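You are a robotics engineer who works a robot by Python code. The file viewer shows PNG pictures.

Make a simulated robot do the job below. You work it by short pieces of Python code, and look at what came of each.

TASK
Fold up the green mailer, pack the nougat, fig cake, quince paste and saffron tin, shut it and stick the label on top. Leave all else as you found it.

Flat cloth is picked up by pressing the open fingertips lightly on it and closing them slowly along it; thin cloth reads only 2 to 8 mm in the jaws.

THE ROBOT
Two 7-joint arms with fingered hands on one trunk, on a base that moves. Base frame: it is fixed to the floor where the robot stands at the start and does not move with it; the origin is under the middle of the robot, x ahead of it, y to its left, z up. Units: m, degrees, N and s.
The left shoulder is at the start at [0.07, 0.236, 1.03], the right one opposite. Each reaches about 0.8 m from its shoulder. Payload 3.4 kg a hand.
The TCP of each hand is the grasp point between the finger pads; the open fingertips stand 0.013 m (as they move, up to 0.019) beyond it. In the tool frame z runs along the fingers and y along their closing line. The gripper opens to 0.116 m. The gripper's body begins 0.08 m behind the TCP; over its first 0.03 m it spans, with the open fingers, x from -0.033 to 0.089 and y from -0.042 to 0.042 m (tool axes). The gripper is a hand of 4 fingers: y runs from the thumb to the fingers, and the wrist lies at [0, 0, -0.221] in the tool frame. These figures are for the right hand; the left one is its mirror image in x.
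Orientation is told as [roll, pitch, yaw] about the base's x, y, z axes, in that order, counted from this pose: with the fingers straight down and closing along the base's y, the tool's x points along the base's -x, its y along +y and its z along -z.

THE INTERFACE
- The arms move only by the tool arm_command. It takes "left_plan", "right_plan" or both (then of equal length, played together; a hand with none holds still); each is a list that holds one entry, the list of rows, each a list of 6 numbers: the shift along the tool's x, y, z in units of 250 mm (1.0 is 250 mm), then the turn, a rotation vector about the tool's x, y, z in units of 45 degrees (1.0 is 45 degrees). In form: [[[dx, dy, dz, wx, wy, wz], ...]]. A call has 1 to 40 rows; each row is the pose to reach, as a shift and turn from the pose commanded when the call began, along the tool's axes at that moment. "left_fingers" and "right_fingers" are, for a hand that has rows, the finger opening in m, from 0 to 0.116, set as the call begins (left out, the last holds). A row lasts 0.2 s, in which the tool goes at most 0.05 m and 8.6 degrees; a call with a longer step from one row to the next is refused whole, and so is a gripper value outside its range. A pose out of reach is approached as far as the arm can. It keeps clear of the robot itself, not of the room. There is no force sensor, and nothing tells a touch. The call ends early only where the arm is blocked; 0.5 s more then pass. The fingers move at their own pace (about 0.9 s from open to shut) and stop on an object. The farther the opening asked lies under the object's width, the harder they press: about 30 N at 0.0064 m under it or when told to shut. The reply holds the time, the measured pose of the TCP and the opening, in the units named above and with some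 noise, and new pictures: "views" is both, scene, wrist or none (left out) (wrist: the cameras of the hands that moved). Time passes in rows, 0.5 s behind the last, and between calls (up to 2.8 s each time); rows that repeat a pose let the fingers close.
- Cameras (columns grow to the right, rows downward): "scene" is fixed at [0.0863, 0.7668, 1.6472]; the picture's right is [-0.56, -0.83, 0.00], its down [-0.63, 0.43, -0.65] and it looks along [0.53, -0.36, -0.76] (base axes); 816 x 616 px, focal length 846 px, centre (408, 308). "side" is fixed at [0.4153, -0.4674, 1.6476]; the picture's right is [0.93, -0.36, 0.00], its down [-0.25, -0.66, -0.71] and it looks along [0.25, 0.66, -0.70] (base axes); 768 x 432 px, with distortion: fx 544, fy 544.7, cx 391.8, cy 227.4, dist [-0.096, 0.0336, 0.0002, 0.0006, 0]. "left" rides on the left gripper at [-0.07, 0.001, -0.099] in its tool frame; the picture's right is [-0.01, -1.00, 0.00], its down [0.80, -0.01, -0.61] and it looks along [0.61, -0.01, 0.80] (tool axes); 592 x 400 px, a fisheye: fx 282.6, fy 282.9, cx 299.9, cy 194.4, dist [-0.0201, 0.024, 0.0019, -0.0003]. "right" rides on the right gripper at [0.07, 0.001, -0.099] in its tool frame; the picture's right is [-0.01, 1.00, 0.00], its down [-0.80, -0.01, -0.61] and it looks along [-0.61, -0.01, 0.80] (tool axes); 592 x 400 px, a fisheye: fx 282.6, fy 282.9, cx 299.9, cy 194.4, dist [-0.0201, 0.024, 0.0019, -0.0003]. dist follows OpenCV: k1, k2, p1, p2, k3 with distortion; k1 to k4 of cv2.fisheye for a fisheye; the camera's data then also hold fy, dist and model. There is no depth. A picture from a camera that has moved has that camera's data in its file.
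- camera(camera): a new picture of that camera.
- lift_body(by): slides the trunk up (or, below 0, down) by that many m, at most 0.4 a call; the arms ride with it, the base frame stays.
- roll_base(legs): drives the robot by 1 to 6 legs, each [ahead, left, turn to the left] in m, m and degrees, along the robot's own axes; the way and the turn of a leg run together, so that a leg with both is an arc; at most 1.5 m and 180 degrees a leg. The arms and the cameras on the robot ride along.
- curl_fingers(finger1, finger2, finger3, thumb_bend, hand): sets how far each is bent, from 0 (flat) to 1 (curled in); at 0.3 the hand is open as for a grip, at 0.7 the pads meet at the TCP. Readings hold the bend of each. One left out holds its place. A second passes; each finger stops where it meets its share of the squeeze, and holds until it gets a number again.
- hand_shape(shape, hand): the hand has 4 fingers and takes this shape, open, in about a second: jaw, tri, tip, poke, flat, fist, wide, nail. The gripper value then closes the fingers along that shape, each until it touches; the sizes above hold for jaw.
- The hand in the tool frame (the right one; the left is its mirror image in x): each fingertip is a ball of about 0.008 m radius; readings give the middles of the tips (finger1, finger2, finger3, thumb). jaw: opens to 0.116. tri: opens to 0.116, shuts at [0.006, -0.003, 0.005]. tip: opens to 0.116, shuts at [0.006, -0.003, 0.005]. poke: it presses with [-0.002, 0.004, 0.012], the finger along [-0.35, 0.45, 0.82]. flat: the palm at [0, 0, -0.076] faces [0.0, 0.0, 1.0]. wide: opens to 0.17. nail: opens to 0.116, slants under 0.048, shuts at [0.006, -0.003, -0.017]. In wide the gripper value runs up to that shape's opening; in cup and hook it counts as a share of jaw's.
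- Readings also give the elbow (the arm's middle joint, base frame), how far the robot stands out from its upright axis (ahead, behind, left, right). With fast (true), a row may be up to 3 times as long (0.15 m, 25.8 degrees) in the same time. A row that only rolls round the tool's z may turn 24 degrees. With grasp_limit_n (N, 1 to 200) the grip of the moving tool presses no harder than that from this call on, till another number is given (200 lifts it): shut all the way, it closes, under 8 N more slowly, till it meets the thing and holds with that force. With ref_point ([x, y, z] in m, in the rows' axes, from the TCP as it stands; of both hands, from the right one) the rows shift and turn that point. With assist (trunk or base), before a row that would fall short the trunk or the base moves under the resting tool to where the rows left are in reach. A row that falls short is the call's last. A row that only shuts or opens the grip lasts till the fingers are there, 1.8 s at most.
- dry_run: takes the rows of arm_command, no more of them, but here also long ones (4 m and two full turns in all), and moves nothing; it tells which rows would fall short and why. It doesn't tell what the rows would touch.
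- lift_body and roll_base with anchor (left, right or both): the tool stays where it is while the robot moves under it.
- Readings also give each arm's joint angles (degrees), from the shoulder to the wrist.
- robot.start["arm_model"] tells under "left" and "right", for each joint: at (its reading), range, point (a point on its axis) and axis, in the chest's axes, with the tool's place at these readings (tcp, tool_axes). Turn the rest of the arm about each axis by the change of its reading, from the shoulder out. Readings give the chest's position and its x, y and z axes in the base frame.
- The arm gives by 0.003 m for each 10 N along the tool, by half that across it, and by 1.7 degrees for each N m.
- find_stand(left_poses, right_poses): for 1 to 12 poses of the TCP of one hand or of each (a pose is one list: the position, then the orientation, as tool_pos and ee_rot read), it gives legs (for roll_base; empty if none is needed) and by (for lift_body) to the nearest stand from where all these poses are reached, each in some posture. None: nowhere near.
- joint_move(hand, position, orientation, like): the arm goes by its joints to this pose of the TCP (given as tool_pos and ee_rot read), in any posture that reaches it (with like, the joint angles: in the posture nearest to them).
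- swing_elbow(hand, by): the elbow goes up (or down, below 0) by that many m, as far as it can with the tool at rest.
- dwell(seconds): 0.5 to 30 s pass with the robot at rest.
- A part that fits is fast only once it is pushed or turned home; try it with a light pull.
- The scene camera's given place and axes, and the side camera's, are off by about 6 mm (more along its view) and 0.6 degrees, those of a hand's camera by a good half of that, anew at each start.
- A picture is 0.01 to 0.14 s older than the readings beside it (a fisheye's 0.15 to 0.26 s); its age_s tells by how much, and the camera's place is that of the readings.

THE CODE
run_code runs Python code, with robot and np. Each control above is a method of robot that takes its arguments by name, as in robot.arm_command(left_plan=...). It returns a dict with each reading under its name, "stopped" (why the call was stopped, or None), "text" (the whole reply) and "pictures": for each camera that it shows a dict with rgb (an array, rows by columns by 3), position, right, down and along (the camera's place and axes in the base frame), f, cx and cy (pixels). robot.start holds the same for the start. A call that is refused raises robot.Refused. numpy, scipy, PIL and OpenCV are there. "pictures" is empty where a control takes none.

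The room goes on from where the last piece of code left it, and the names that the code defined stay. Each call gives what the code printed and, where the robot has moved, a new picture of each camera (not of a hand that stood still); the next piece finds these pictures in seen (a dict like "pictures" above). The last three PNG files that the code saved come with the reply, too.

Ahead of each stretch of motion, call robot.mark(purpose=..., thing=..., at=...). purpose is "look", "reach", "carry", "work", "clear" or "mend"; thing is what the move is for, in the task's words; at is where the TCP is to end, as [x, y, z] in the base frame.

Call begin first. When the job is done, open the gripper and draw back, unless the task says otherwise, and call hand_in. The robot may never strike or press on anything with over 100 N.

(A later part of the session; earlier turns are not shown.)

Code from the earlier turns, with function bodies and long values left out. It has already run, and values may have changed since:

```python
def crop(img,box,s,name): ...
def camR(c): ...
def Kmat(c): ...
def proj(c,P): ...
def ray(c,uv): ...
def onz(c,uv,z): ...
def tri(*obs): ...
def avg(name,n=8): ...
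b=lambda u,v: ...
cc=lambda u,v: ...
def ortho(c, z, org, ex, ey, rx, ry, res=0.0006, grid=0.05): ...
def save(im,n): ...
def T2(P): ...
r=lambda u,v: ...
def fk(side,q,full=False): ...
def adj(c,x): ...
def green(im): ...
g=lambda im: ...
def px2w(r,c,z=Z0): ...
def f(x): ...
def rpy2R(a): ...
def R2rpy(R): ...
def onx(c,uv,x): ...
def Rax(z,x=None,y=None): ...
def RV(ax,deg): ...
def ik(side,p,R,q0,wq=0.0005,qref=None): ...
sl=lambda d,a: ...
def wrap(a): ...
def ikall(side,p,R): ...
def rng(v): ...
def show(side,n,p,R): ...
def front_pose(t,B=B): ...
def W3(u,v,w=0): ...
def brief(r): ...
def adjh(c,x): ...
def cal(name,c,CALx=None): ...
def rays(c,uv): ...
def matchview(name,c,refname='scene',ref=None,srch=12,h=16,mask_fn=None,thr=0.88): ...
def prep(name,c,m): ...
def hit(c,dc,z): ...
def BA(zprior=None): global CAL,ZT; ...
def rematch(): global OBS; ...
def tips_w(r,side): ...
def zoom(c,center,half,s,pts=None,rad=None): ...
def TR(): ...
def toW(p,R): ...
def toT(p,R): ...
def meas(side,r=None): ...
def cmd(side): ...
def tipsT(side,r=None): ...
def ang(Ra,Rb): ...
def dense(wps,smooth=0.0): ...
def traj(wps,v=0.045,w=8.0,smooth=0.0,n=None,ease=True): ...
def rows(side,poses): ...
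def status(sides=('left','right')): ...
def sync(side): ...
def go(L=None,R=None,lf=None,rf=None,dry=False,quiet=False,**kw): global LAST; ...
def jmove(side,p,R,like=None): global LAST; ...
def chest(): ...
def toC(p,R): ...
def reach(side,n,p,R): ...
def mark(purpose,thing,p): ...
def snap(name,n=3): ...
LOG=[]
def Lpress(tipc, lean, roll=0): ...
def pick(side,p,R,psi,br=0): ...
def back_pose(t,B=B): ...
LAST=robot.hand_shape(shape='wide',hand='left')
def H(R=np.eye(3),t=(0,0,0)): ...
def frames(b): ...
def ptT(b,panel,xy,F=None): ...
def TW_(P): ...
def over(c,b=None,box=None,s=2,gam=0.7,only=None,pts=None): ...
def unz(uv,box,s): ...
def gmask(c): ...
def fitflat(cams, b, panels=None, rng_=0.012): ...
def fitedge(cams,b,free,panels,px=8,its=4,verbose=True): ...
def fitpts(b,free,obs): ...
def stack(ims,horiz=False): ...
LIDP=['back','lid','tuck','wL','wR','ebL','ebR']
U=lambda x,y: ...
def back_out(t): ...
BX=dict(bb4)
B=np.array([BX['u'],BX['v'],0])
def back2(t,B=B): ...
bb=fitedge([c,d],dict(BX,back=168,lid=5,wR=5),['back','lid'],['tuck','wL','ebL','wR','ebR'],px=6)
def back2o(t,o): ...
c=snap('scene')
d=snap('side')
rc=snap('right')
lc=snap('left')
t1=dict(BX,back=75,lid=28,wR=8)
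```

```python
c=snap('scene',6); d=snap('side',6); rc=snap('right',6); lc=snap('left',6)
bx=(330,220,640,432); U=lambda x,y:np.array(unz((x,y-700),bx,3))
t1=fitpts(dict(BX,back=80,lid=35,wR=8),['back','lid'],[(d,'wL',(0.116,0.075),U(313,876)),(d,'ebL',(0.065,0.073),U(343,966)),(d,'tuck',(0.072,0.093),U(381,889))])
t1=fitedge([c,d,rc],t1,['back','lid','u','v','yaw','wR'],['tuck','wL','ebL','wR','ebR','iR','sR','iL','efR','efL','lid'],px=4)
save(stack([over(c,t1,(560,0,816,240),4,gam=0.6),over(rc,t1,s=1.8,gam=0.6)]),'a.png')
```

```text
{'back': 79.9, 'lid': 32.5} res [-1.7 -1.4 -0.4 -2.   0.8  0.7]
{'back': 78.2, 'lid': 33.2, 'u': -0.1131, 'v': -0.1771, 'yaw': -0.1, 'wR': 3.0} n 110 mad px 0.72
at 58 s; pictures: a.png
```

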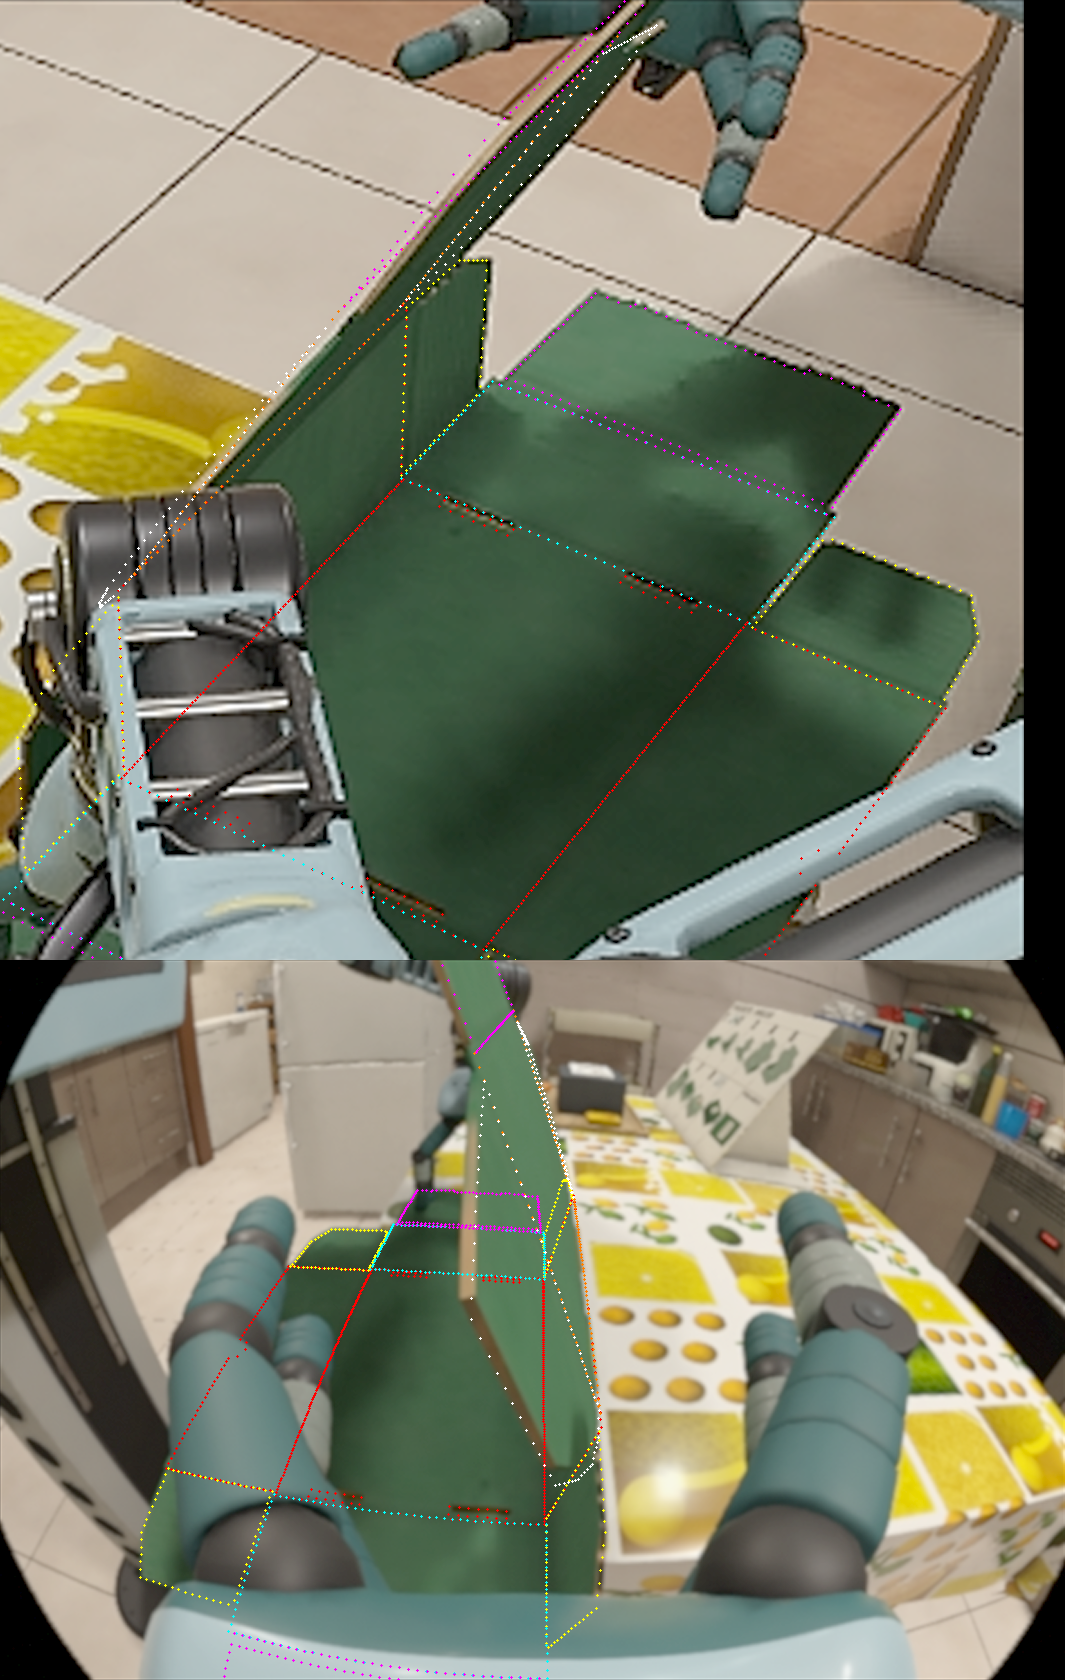

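```python
BX=dict(t1,u=-0.112,v=-0.1767,yaw=0.0); B=np.array([BX['u'],BX['v'],0])
def lid_pose(bk,ld,dep=0.128,al=0.089):
    F=frames(dict(BX,back=bk,lid=ld))['lid']
    return (F@[al,-dep,0,1])[:3],Rax(F[:3,1],y=-F[:3,2])
mark('mend','green mailer',lid_pose(90,-30)[0])
a1=traj([cmd('right'),lid_pose(78.5,33)],n=5)
a2=traj([lid_pose(np.interp(s,[0,0.4,1],[78.5,88,92]),33-65*s) for s in np.linspace(0,1,40)],v=0.02,w=6)
go(R=a1+a2,dry=True)
go(R=a1+[a1[-1]],rf=0.004)
go(R=a2+[a2[-1]]*5)
c=snap('scene'); d=snap('side'); rc=snap('right')
t1=fitedge([c,d],dict(BX,back=88,lid=-22),['back','lid'],['tuck','wL','ebL','wR','ebR'],px=8)
save(stack([over(c,t1,(500,0,816,240),3,gam=0.6),over(d,t1,(330,200,680,432),2.7,only=LIDP)]),'a.png')
```

```text
every row is in reach
right fingertips at the last pose, as now bent (base frame): [[0.916, -0.195, 0.895], [0.897, -0.2, 0.863], [0.788, -0.236, 0.929], [0.806, -0.23, 0.962]]
L at [-0.1113  0.0559  0.0209] err mm [-0.4 -0.5  6.5] deg [ 0.4 -0.  -0. ] w 0.0905 q [54, 62, -77, 117, 75, -70, -126]
R at [-0.0519 -0.3056  0.1664] err mm [-0.5 -0.9  0.3] deg [-0.   0.3 -0.1] w 0.0747 q [14, 37, -9, 83, 128, -88, -18]
L at [-0.1115  0.0563  0.0209] err mm [-0.5 -0.   6.5] deg [ 0.4 -0.1 -0.7] w 0.0905 q [54, 62, -77, 118, 75, -70, -127]
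R at [ 0.0055 -0.3049  0.163 ] err mm [-0.5 -0.2  1. ] deg [-0.  -0.3 -0.4] w 0.0112 q [31, 36, -22, 65, 132, -89, 27]
{'back': 67.8, 'lid': 9.8} n 47 mad px 0.56
at 63 s; pictures: scene, right, side, a.png
```

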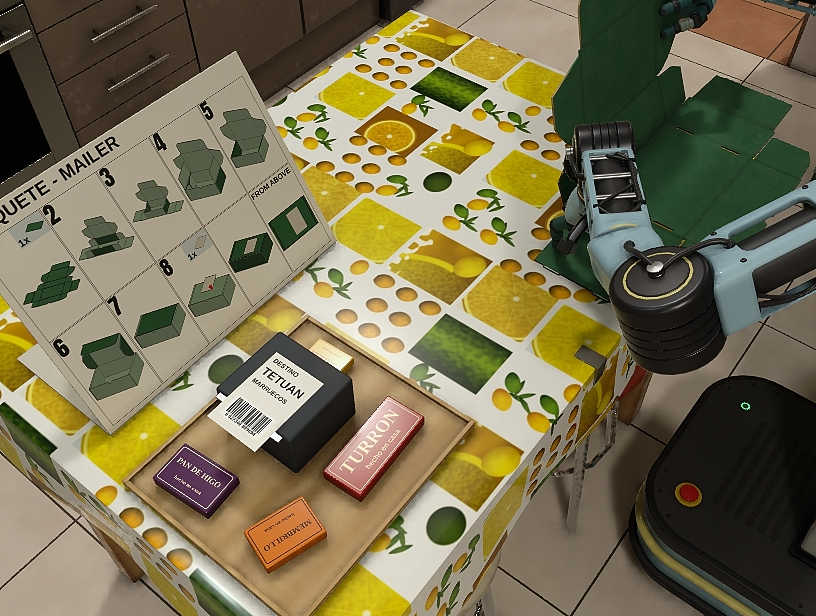

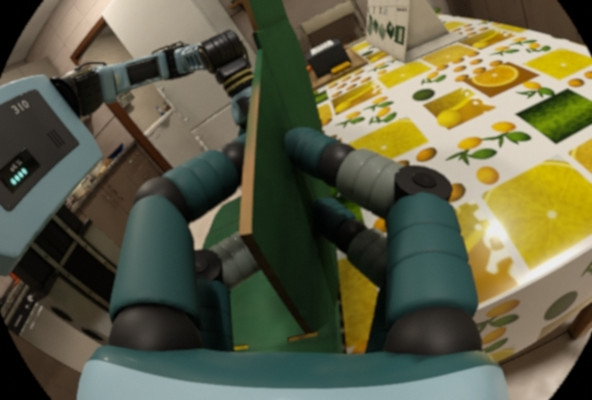

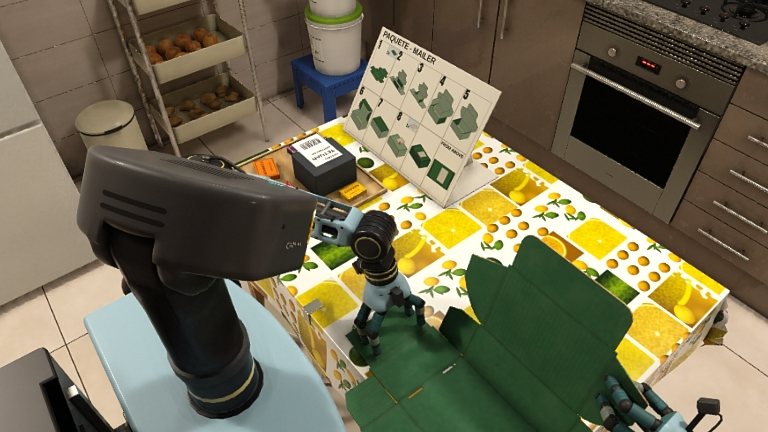

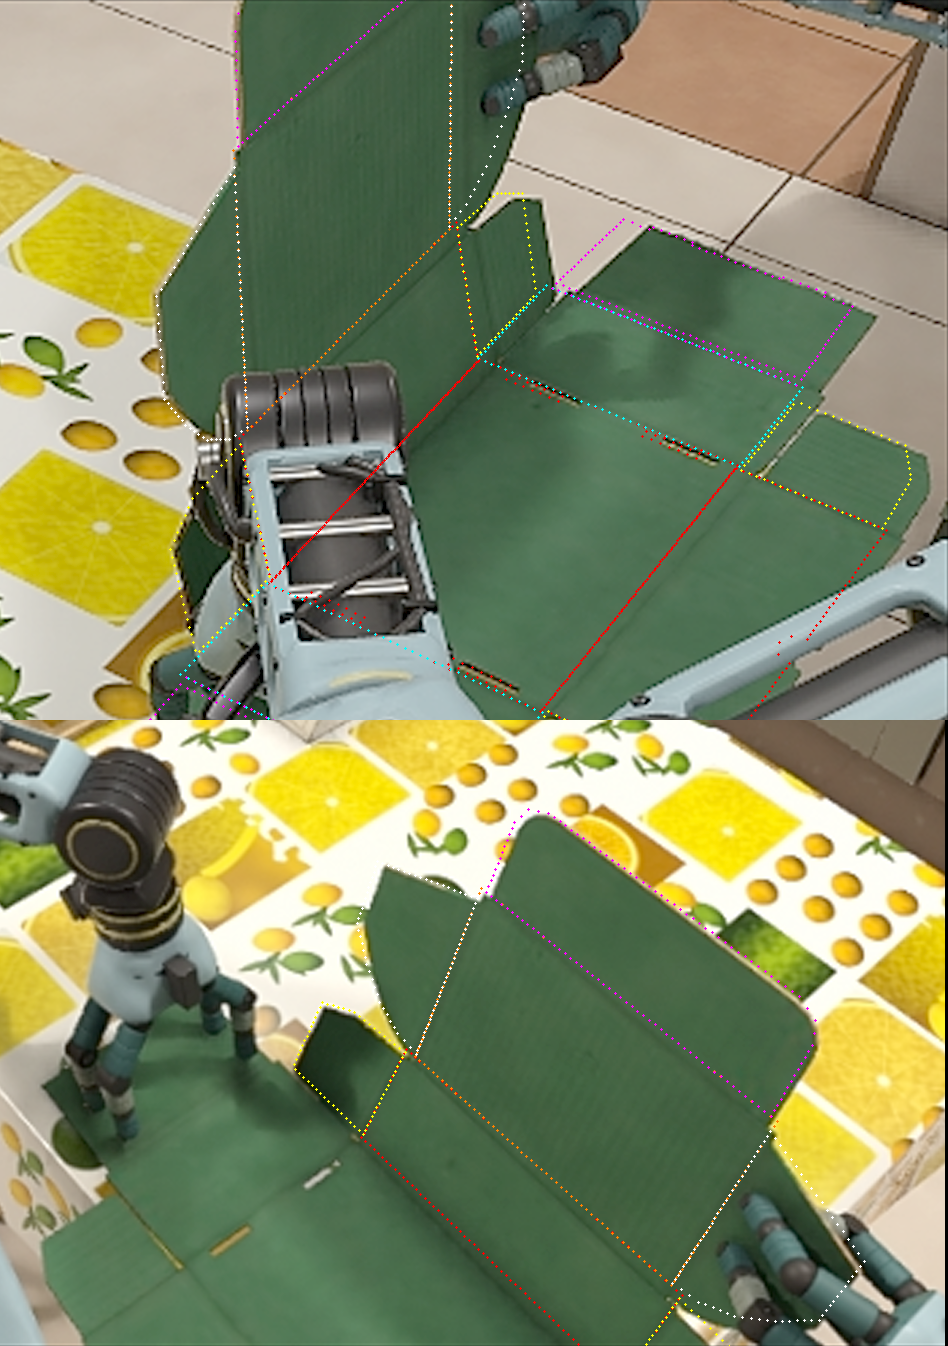

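```python
print(LOG[-2]); print(LOG[-1])
c=snap('scene',6); d=snap('side',6); rc=snap('right',6); lc=snap('left',6)
t1=fitedge([c,d],dict(BX,back=66,lid=10,u=-0.119,yaw=-2,wR=20),['back','lid','u','v','yaw','wR','roll'],['tuck','wL','ebL','wR','ebR','iR','sR','iL','efR','efL','lid'],px=6,its=5)
save(stack([over(c,t1,(500,0,816,240),3,gam=0.6),over(rc,t1,s=1.7,gam=0.6)]),'a.png')
```

```text
clock: 59.9
left_tool_pos: [0.6304, 0.0872, 0.7712]
left_ee_rot: [0.0, 13.6, 107.9]
left_gripper_width: 0.0905
left_shape: wide
left_bend: [0.39, 0.39, 0.39, 0.39]
left_fingertips: [[-0.0189, 0.0529, 0.0048], [0.0192, 0.0529, 0.0052], [0.019, -0.0529, 0.0044], [-0.0193, -0.0532, 0.0047]]
left_joint angles: [53.8, 61.9, -76.6, 117.4, 74.6, -69.8, -126.1]
left_elbow: [0.3628, 0.3035, 1.046]
right_tool_pos: [0.7982, -0.2384, 0.9167]
right_ee_rot: [89.9, 68.8, 17.7]
right_gripper_width: 0.0747
right_shape: jaw
right_bend: [0.47, 0.44, 0.45, 0.43]
right_fingertips: [[0.0194, 0.0417, 0.0052], [-0.0192, 0.0446, 0.0056], [-0.0187, -0.0451, 0.0054], [0.0185, -0.0451, 0.0047]]
right_joint angles: [13.9, 37.4, -9.1, 83.3, 128.1, -87.5, -18.2]
right_elbow: [0.5729, -0.5363, 0.9234]
right joints allow a turn about the tool's z of: [210.0, -160.0]
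trunk travel left (down, up): [-0.637, 0.303]
robot x, y, heading: [0.3127, -0.199, 17.4]
stands out: [0.527, 0.263, 0.531, 0.47]
chest position: [0.3122, -0.2032, 1.1298]
chest axes: [[0.9549, 0.297, -0.0003], [-0.297, 0.9549, 0.0012], [0.0007, -0.0011, 1.0]]
clock: 63.0
left_tool_pos: [0.6301, 0.0876, 0.7712]
left_ee_rot: [-0.1, 13.6, 107.2]
left_gripper_width: 0.0905
left_shape: wide
left_bend: [0.39, 0.39, 0.39, 0.39]
left_fingertips: [[-0.0189, 0.0529, 0.0048], [0.0192, 0.0529, 0.0052], [0.019, -0.0529, 0.0044], [-0.0174, -0.0528, 0.0047]]
left_joint angles: [53.9, 62.0, -76.6, 117.5, 74.6, -69.8, -126.7]
left_elbow: [0.3628, 0.3035, 1.046]
right_tool_pos: [0.8526, -0.2201, 0.9133]
right_ee_rot: [-90.0, 60.3, -162.5]
right_gripper_width: 0.0112
right_shape: jaw
right_bend: [0.74, 0.67, 0.75, 0.66]
right_fingertips: [[0.0184, 0.0017, 0.0001], [-0.0191, 0.0133, 0.0028], [-0.0189, 0.0, -0.0007], [0.019, -0.0112, 0.0026]]
right_joint angles: [30.8, 36.1, -22.5, 64.7, 131.7, -88.7, 27.1]
right_elbow: [0.6267, -0.5105, 0.9507]
right joints allow a turn about the tool's z of: [160.0, -200.0]
trunk travel left (down, up): [-0.637, 0.303]
robot x, y, heading: [0.3127, -0.199, 17.4]
stands out: [0.569, 0.263, 0.532, 0.465]
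chest position: [0.313, -0.2014, 1.1303]
chest axes: [[0.9549, 0.297, -0.0006], [-0.297, 0.9549, 0.0008], [0.0008, -0.0005, 1.0]]
{'back': 65.5, 'lid': 10.7, 'u': -0.1202, 'v': -0.1767, 'yaw': -1.6, 'wR': 3.2, 'roll': -0.2} n 126 mad px 0.43
at 63 s; pictures: a.png
```

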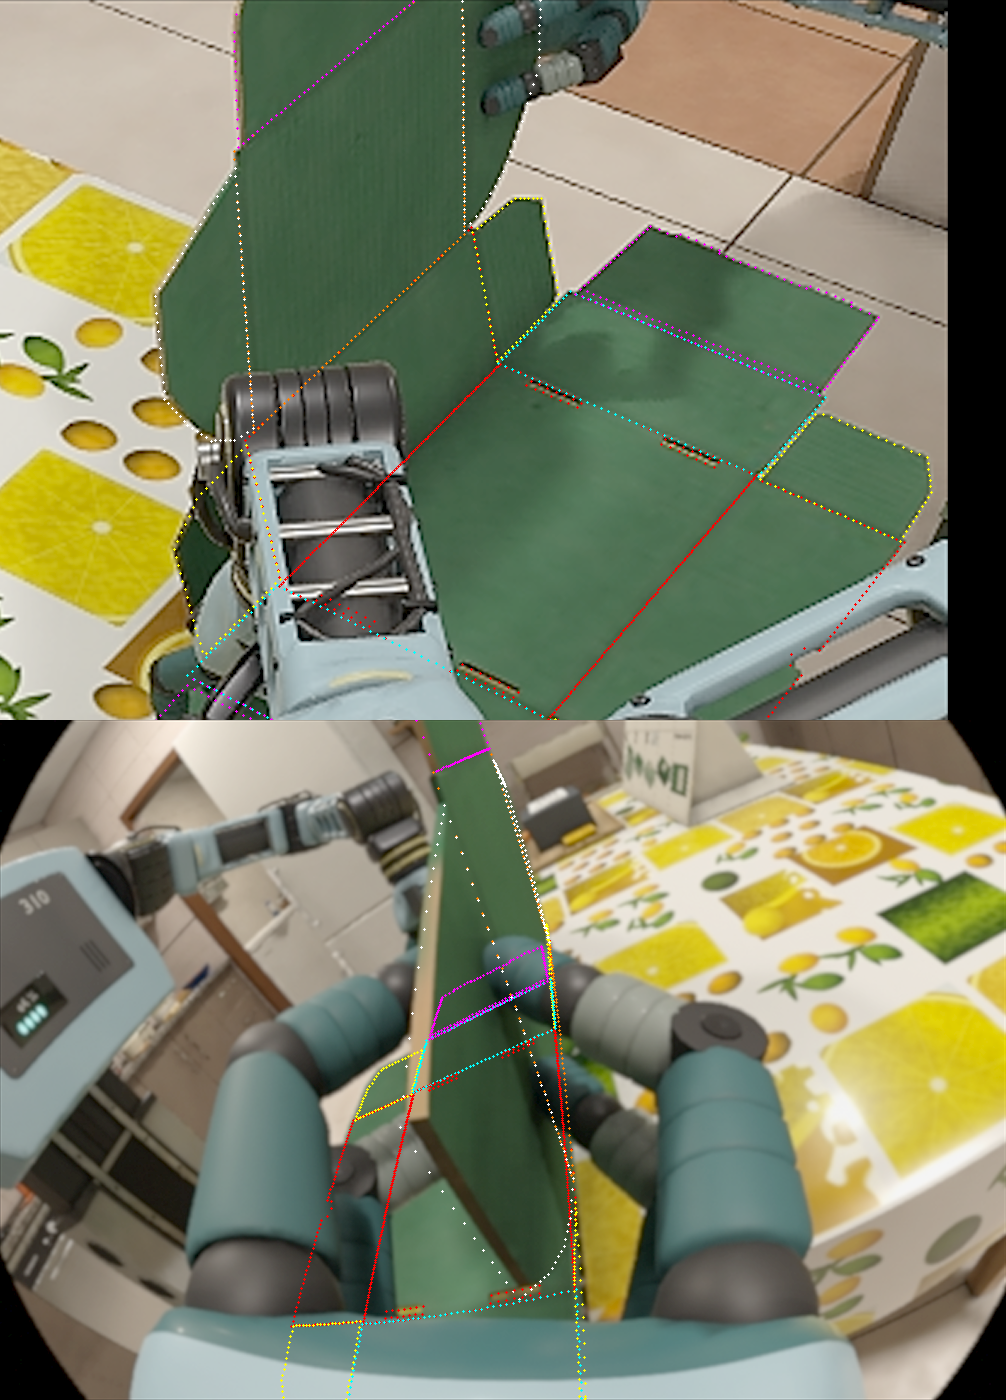

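```python
BX=dict(t1,roll=0); B=np.array([BX['u'],BX['v'],0])
def BF(b=None): return frames(b or BX)['base']
def inB(p,R,b=None):
    b=b or BX; Q=RV([0,0,1],b['yaw']); return np.array([b['u'],b['v'],0])+Q@np.array(p,float),Q@R
def relB(P,b=None):
    b=b or BX; return (np.array(P)-[b['u'],b['v'],0])@RV([0,0,1],b['yaw'])
pr,Rr=cmd('right'); Gl=np.linalg.inv(frames(BX)['lid'])@H(Rr,pr)
def lidg(bk,ld):
    T_=frames(dict(BX,back=bk,lid=ld))['lid']@Gl; return T_[:3,3],T_[:3,:3]
pH,RH=inB([0.028,0.05,0.0115],Rax([0,0,-1],x=[1,0,0]))
p0,R0_=cmd('left')
wl=[(p0,R0_),(p0+[0,0,0.035],R0_),(pH+[-0.015,0.02,0.05],RH),(pH+[0,0,0.014],RH)]
Lp=traj(wl,smooth=0.012)+traj([wl[-1],(pH,RH)],n=3,ease=False)
go(L=Lp,dry=True)
mark('mend','green mailer',lidg(68,26)[0])
go(R=[cmd('right')]*2+traj([lidg(65.5+2.5*s,10.7+15.3*s) for s in np.linspace(0,1,10)],v=0.015,w=5),rf=0.0)
print(LAST['right_fingertips'])
mark('reach','green mailer',pH)
go(L=Lp,lf=0.06)
print(relB(tipsT('left')))
c=snap('scene'); d=snap('side'); rc=snap('right')
t1=fitedge([c,d],dict(BX,back=68,lid=26),['back','lid','u','v','yaw'],['tuck','wL','ebL','wR','ebR','iR','sR','iL','sL','efR','efL','lid'],px=6,its=5)
save(stack([over(c,t1,(500,0,816,320),2.5,gam=0.6),over(d,t1,(300,220,640,432),2.6)]),'a.png')
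```

```text
every row is in reach
left fingertips at the last pose, as now bent (base frame): [[0.703, -0.137, 0.757], [0.739, -0.126, 0.757], [0.71, -0.025, 0.757], [0.674, -0.035, 0.757]]
L at [-0.1103  0.0562  0.0211] err mm [ 0.7 -0.2  6.7] deg [ 0.5 -0.  -0.4] w 0.09 q [54, 62, -77, 117, 75, -70, -126]
R at [-0.0236 -0.3043  0.1674] err mm [ 0.4 -0.4  2.4] deg [ 0.  -0.3 -0.2] w 0.0112 q [22, 40, -18, 76, 132, -86, 12]
[[0.0184, 0.0017, 0.0001], [-0.0188, 0.0115, 0.0031], [-0.0189, -0.0003, -0.0004], [0.0193, -0.0103, 0.0037]]
L at [-0.0906 -0.1294  0.0174] err mm [ 0.3 -1.9  5.9] deg [-0.1  0.   0. ] w 0.0594 q [56, 15, -78, 93, 58, -94, -18]
R at [-0.0253 -0.3043  0.1662] err mm [-1.2 -0.4  1.2] deg [ 0.1 -0.3 -0.1] w 0.0109 q [22, 40, -18, 76, 132, -86, 12]
[[0.0097 0.0094 0.0127]
 [0.0471 0.0102 0.0123]
 [0.047  0.0857 0.0132]
 [0.0096 0.0866 0.0121]]
{'back': 67.1, 'lid': 25.3, 'u': -0.1229, 'v': -0.1735, 'yaw': -2.4} n 136 mad px 0.29
at 69 s; pictures: scene, right, left, side, a.png
```

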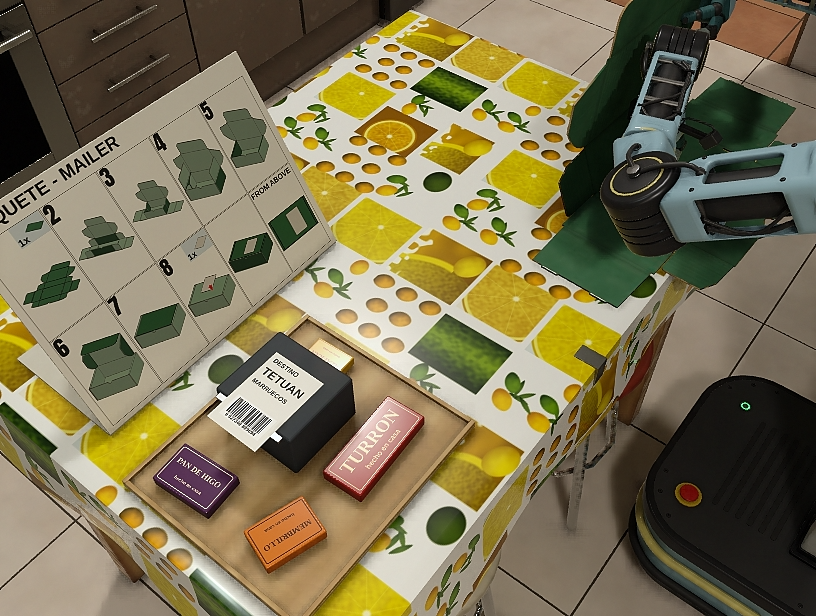

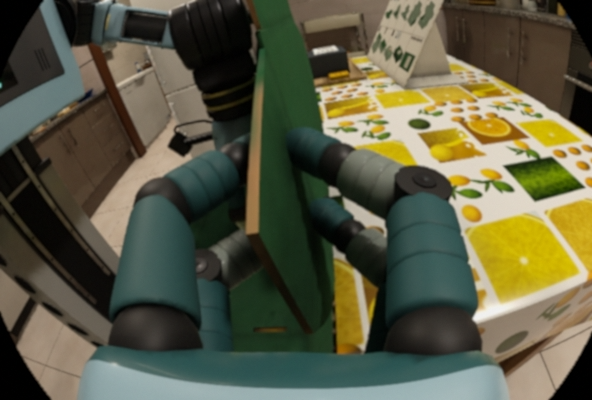

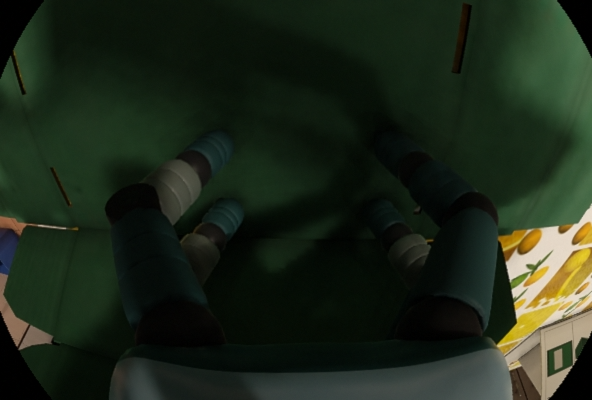

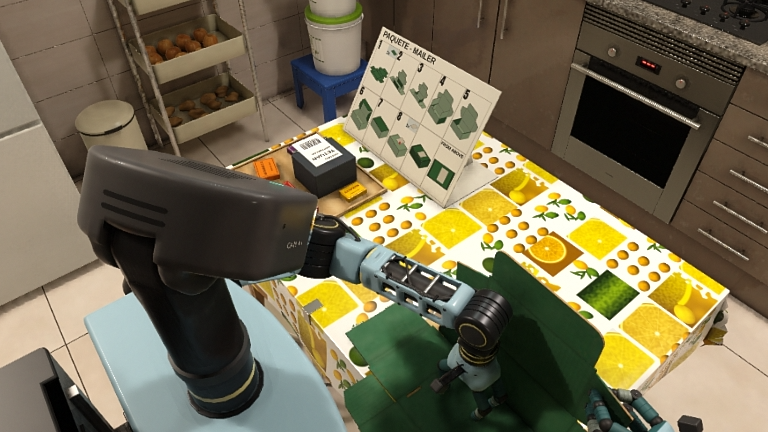

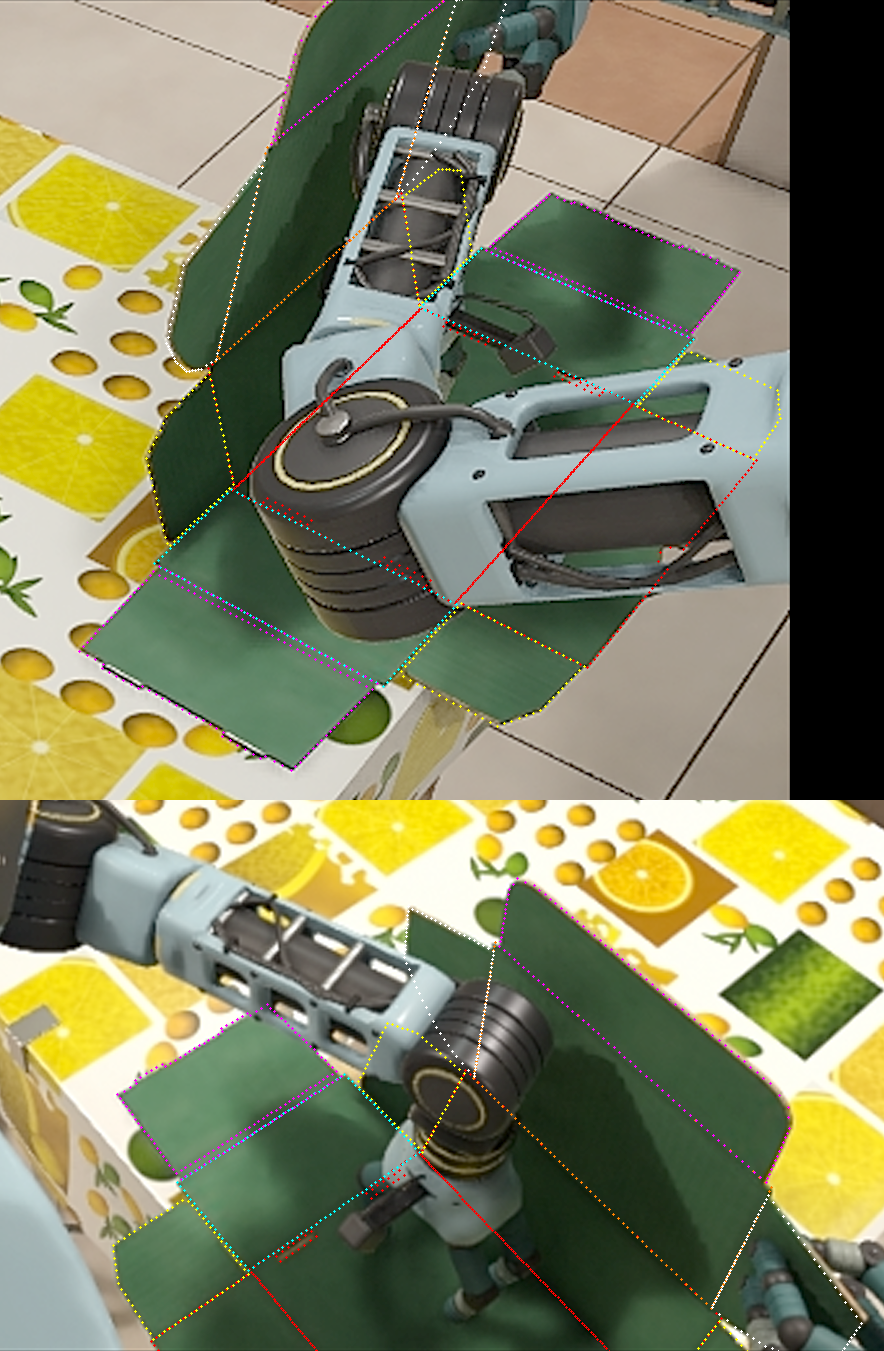

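```python
BX=dict(t1); B=np.array([BX['u'],BX['v'],0])
pr,Rr=cmd('right'); Gl=np.linalg.inv(frames(BX)['lid'])@H(Rr,pr)
a2=traj([lidg(67+8*s,25.3-53*s) for s in np.linspace(0,1,40)],v=0.02,w=6)
go(R=a2,dry=True)
mark('mend','green mailer',a2[-1][0])
go(R=a2+[a2[-1]]*4)
print(LAST['right_fingertips'])
c=snap('scene'); d=snap('side'); rc=snap('right')
for i0 in((72,-22),(62,-5)): t1=fitedge([c,d],dict(BX,back=i0[0],lid=i0[1]),['back','lid','u','v','yaw'],['tuck','wL','ebL','wR','ebR','iR','sR','iL','sL','efR','efL','lid'],px=7,its=5)
save(stack([over(c,t1,(450,0,816,320),2.5,gam=0.6),over(d,t1,(300,200,680,432),2.4)]),'a.png')
```

```text
every row is in reach
right fingertips at the last pose, as now bent (base frame): [[0.891, -0.21, 0.906], [0.864, -0.214, 0.877], [0.859, -0.22, 0.888], [0.883, -0.209, 0.915]]
L at [-0.0907 -0.1293  0.0175] err mm [ 0.2 -1.8  6. ] deg [ 0.   0.  -0.1] w 0.0605 q [56, 15, -78, 93, 58, -94, -18]
R at [ 0.0298 -0.3056  0.1471] err mm [2.  0.5 0.4] deg [-0.  -0.6  0.1] w 0.011 q [38, 33, -28, 51, 133, -92, 48]
[[0.0184, 0.0017, 0.0001], [-0.0188, 0.0115, 0.0031], [-0.0189, -0.0003, -0.0004], [0.0194, -0.0089, 0.0026]]
{'back': 72.7, 'lid': -25.3, 'u': -0.1236, 'v': -0.1735, 'yaw': -2.8} n 185 mad px 0.25
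{'back': 72.6, 'lid': -25.2, 'u': -0.1236, 'v': -0.1735, 'yaw': -2.7} n 185 mad px 0.27
at 72 s; pictures: scene, right, side, a.png
```

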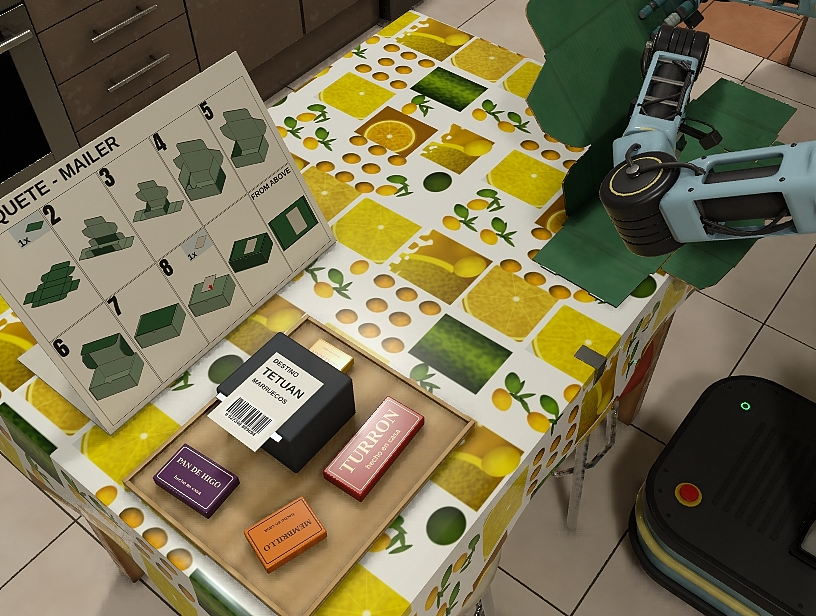

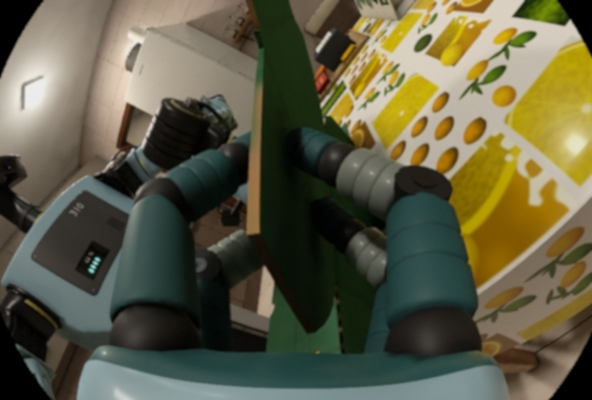

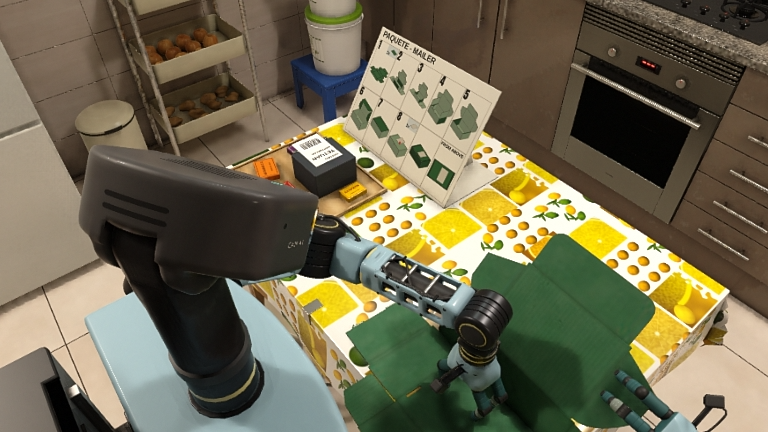

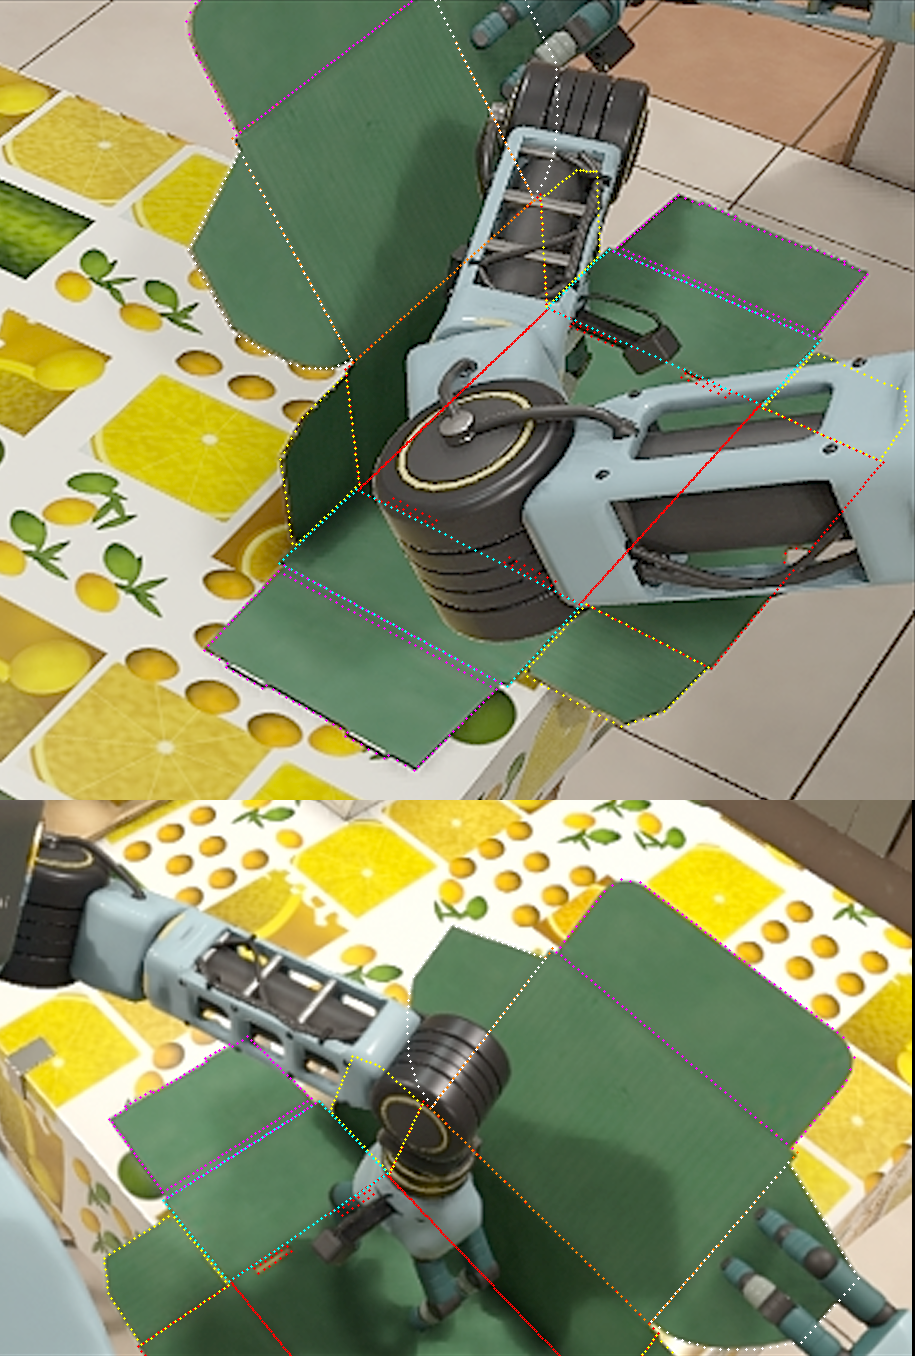

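```python
BX=dict(t1)
a2=traj([cmd('right')]+[lidg(75+3*s,-27.7+31*s) for s in np.linspace(0.1,1,20)],v=0.025,w=7)
go(R=a2,quiet=True)
mark('clear','green mailer',a2[-1][0])
p,R=a2[-1]
go(R=traj([(p,R),(p-R[:,2]*0.03,R)],n=3),rf=0.11)
c=snap('scene'); d=snap('side'); rc=snap('right')
for i0 in((76,3),(78,15)): t1=fitedge([c,d],dict(BX,back=i0[0],lid=i0[1]),['back','lid','u','v','yaw'],['tuck','wL','ebL','wR','ebR','iR','sR','iL','sL','efR','efL','lid'],px=7,its=5)
save(stack([over(d,t1,(300,200,680,432),2.4),over(rc,t1,s=1.5,gam=0.6)]),'a.png')
```

```text
L at [-0.0904 -0.1295  0.0176] err mm [ 0.4 -1.9  6.1] deg [ 0.1 -0.  -0.1] w 0.0588 q [56, 15, -78, 93, 58, -94, -18]
R at [-0.0231 -0.3339  0.1698] err mm [1.  0.5 0.7] deg [ 0.1 -0.  -0.1] w 0.1063 q [23, 42, -18, 72, 135, -89, 22]
{'back': 67.9, 'lid': 3.7, 'u': -0.1237, 'v': -0.174, 'yaw': -3.1} n 119 mad px 0.48
{'back': 92.2, 'lid': -2.8, 'u': -0.1236, 'v': -0.1738, 'yaw': -3.1} n 118 mad px 0.50
at 75 s; pictures: scene, right, side, a.png
```

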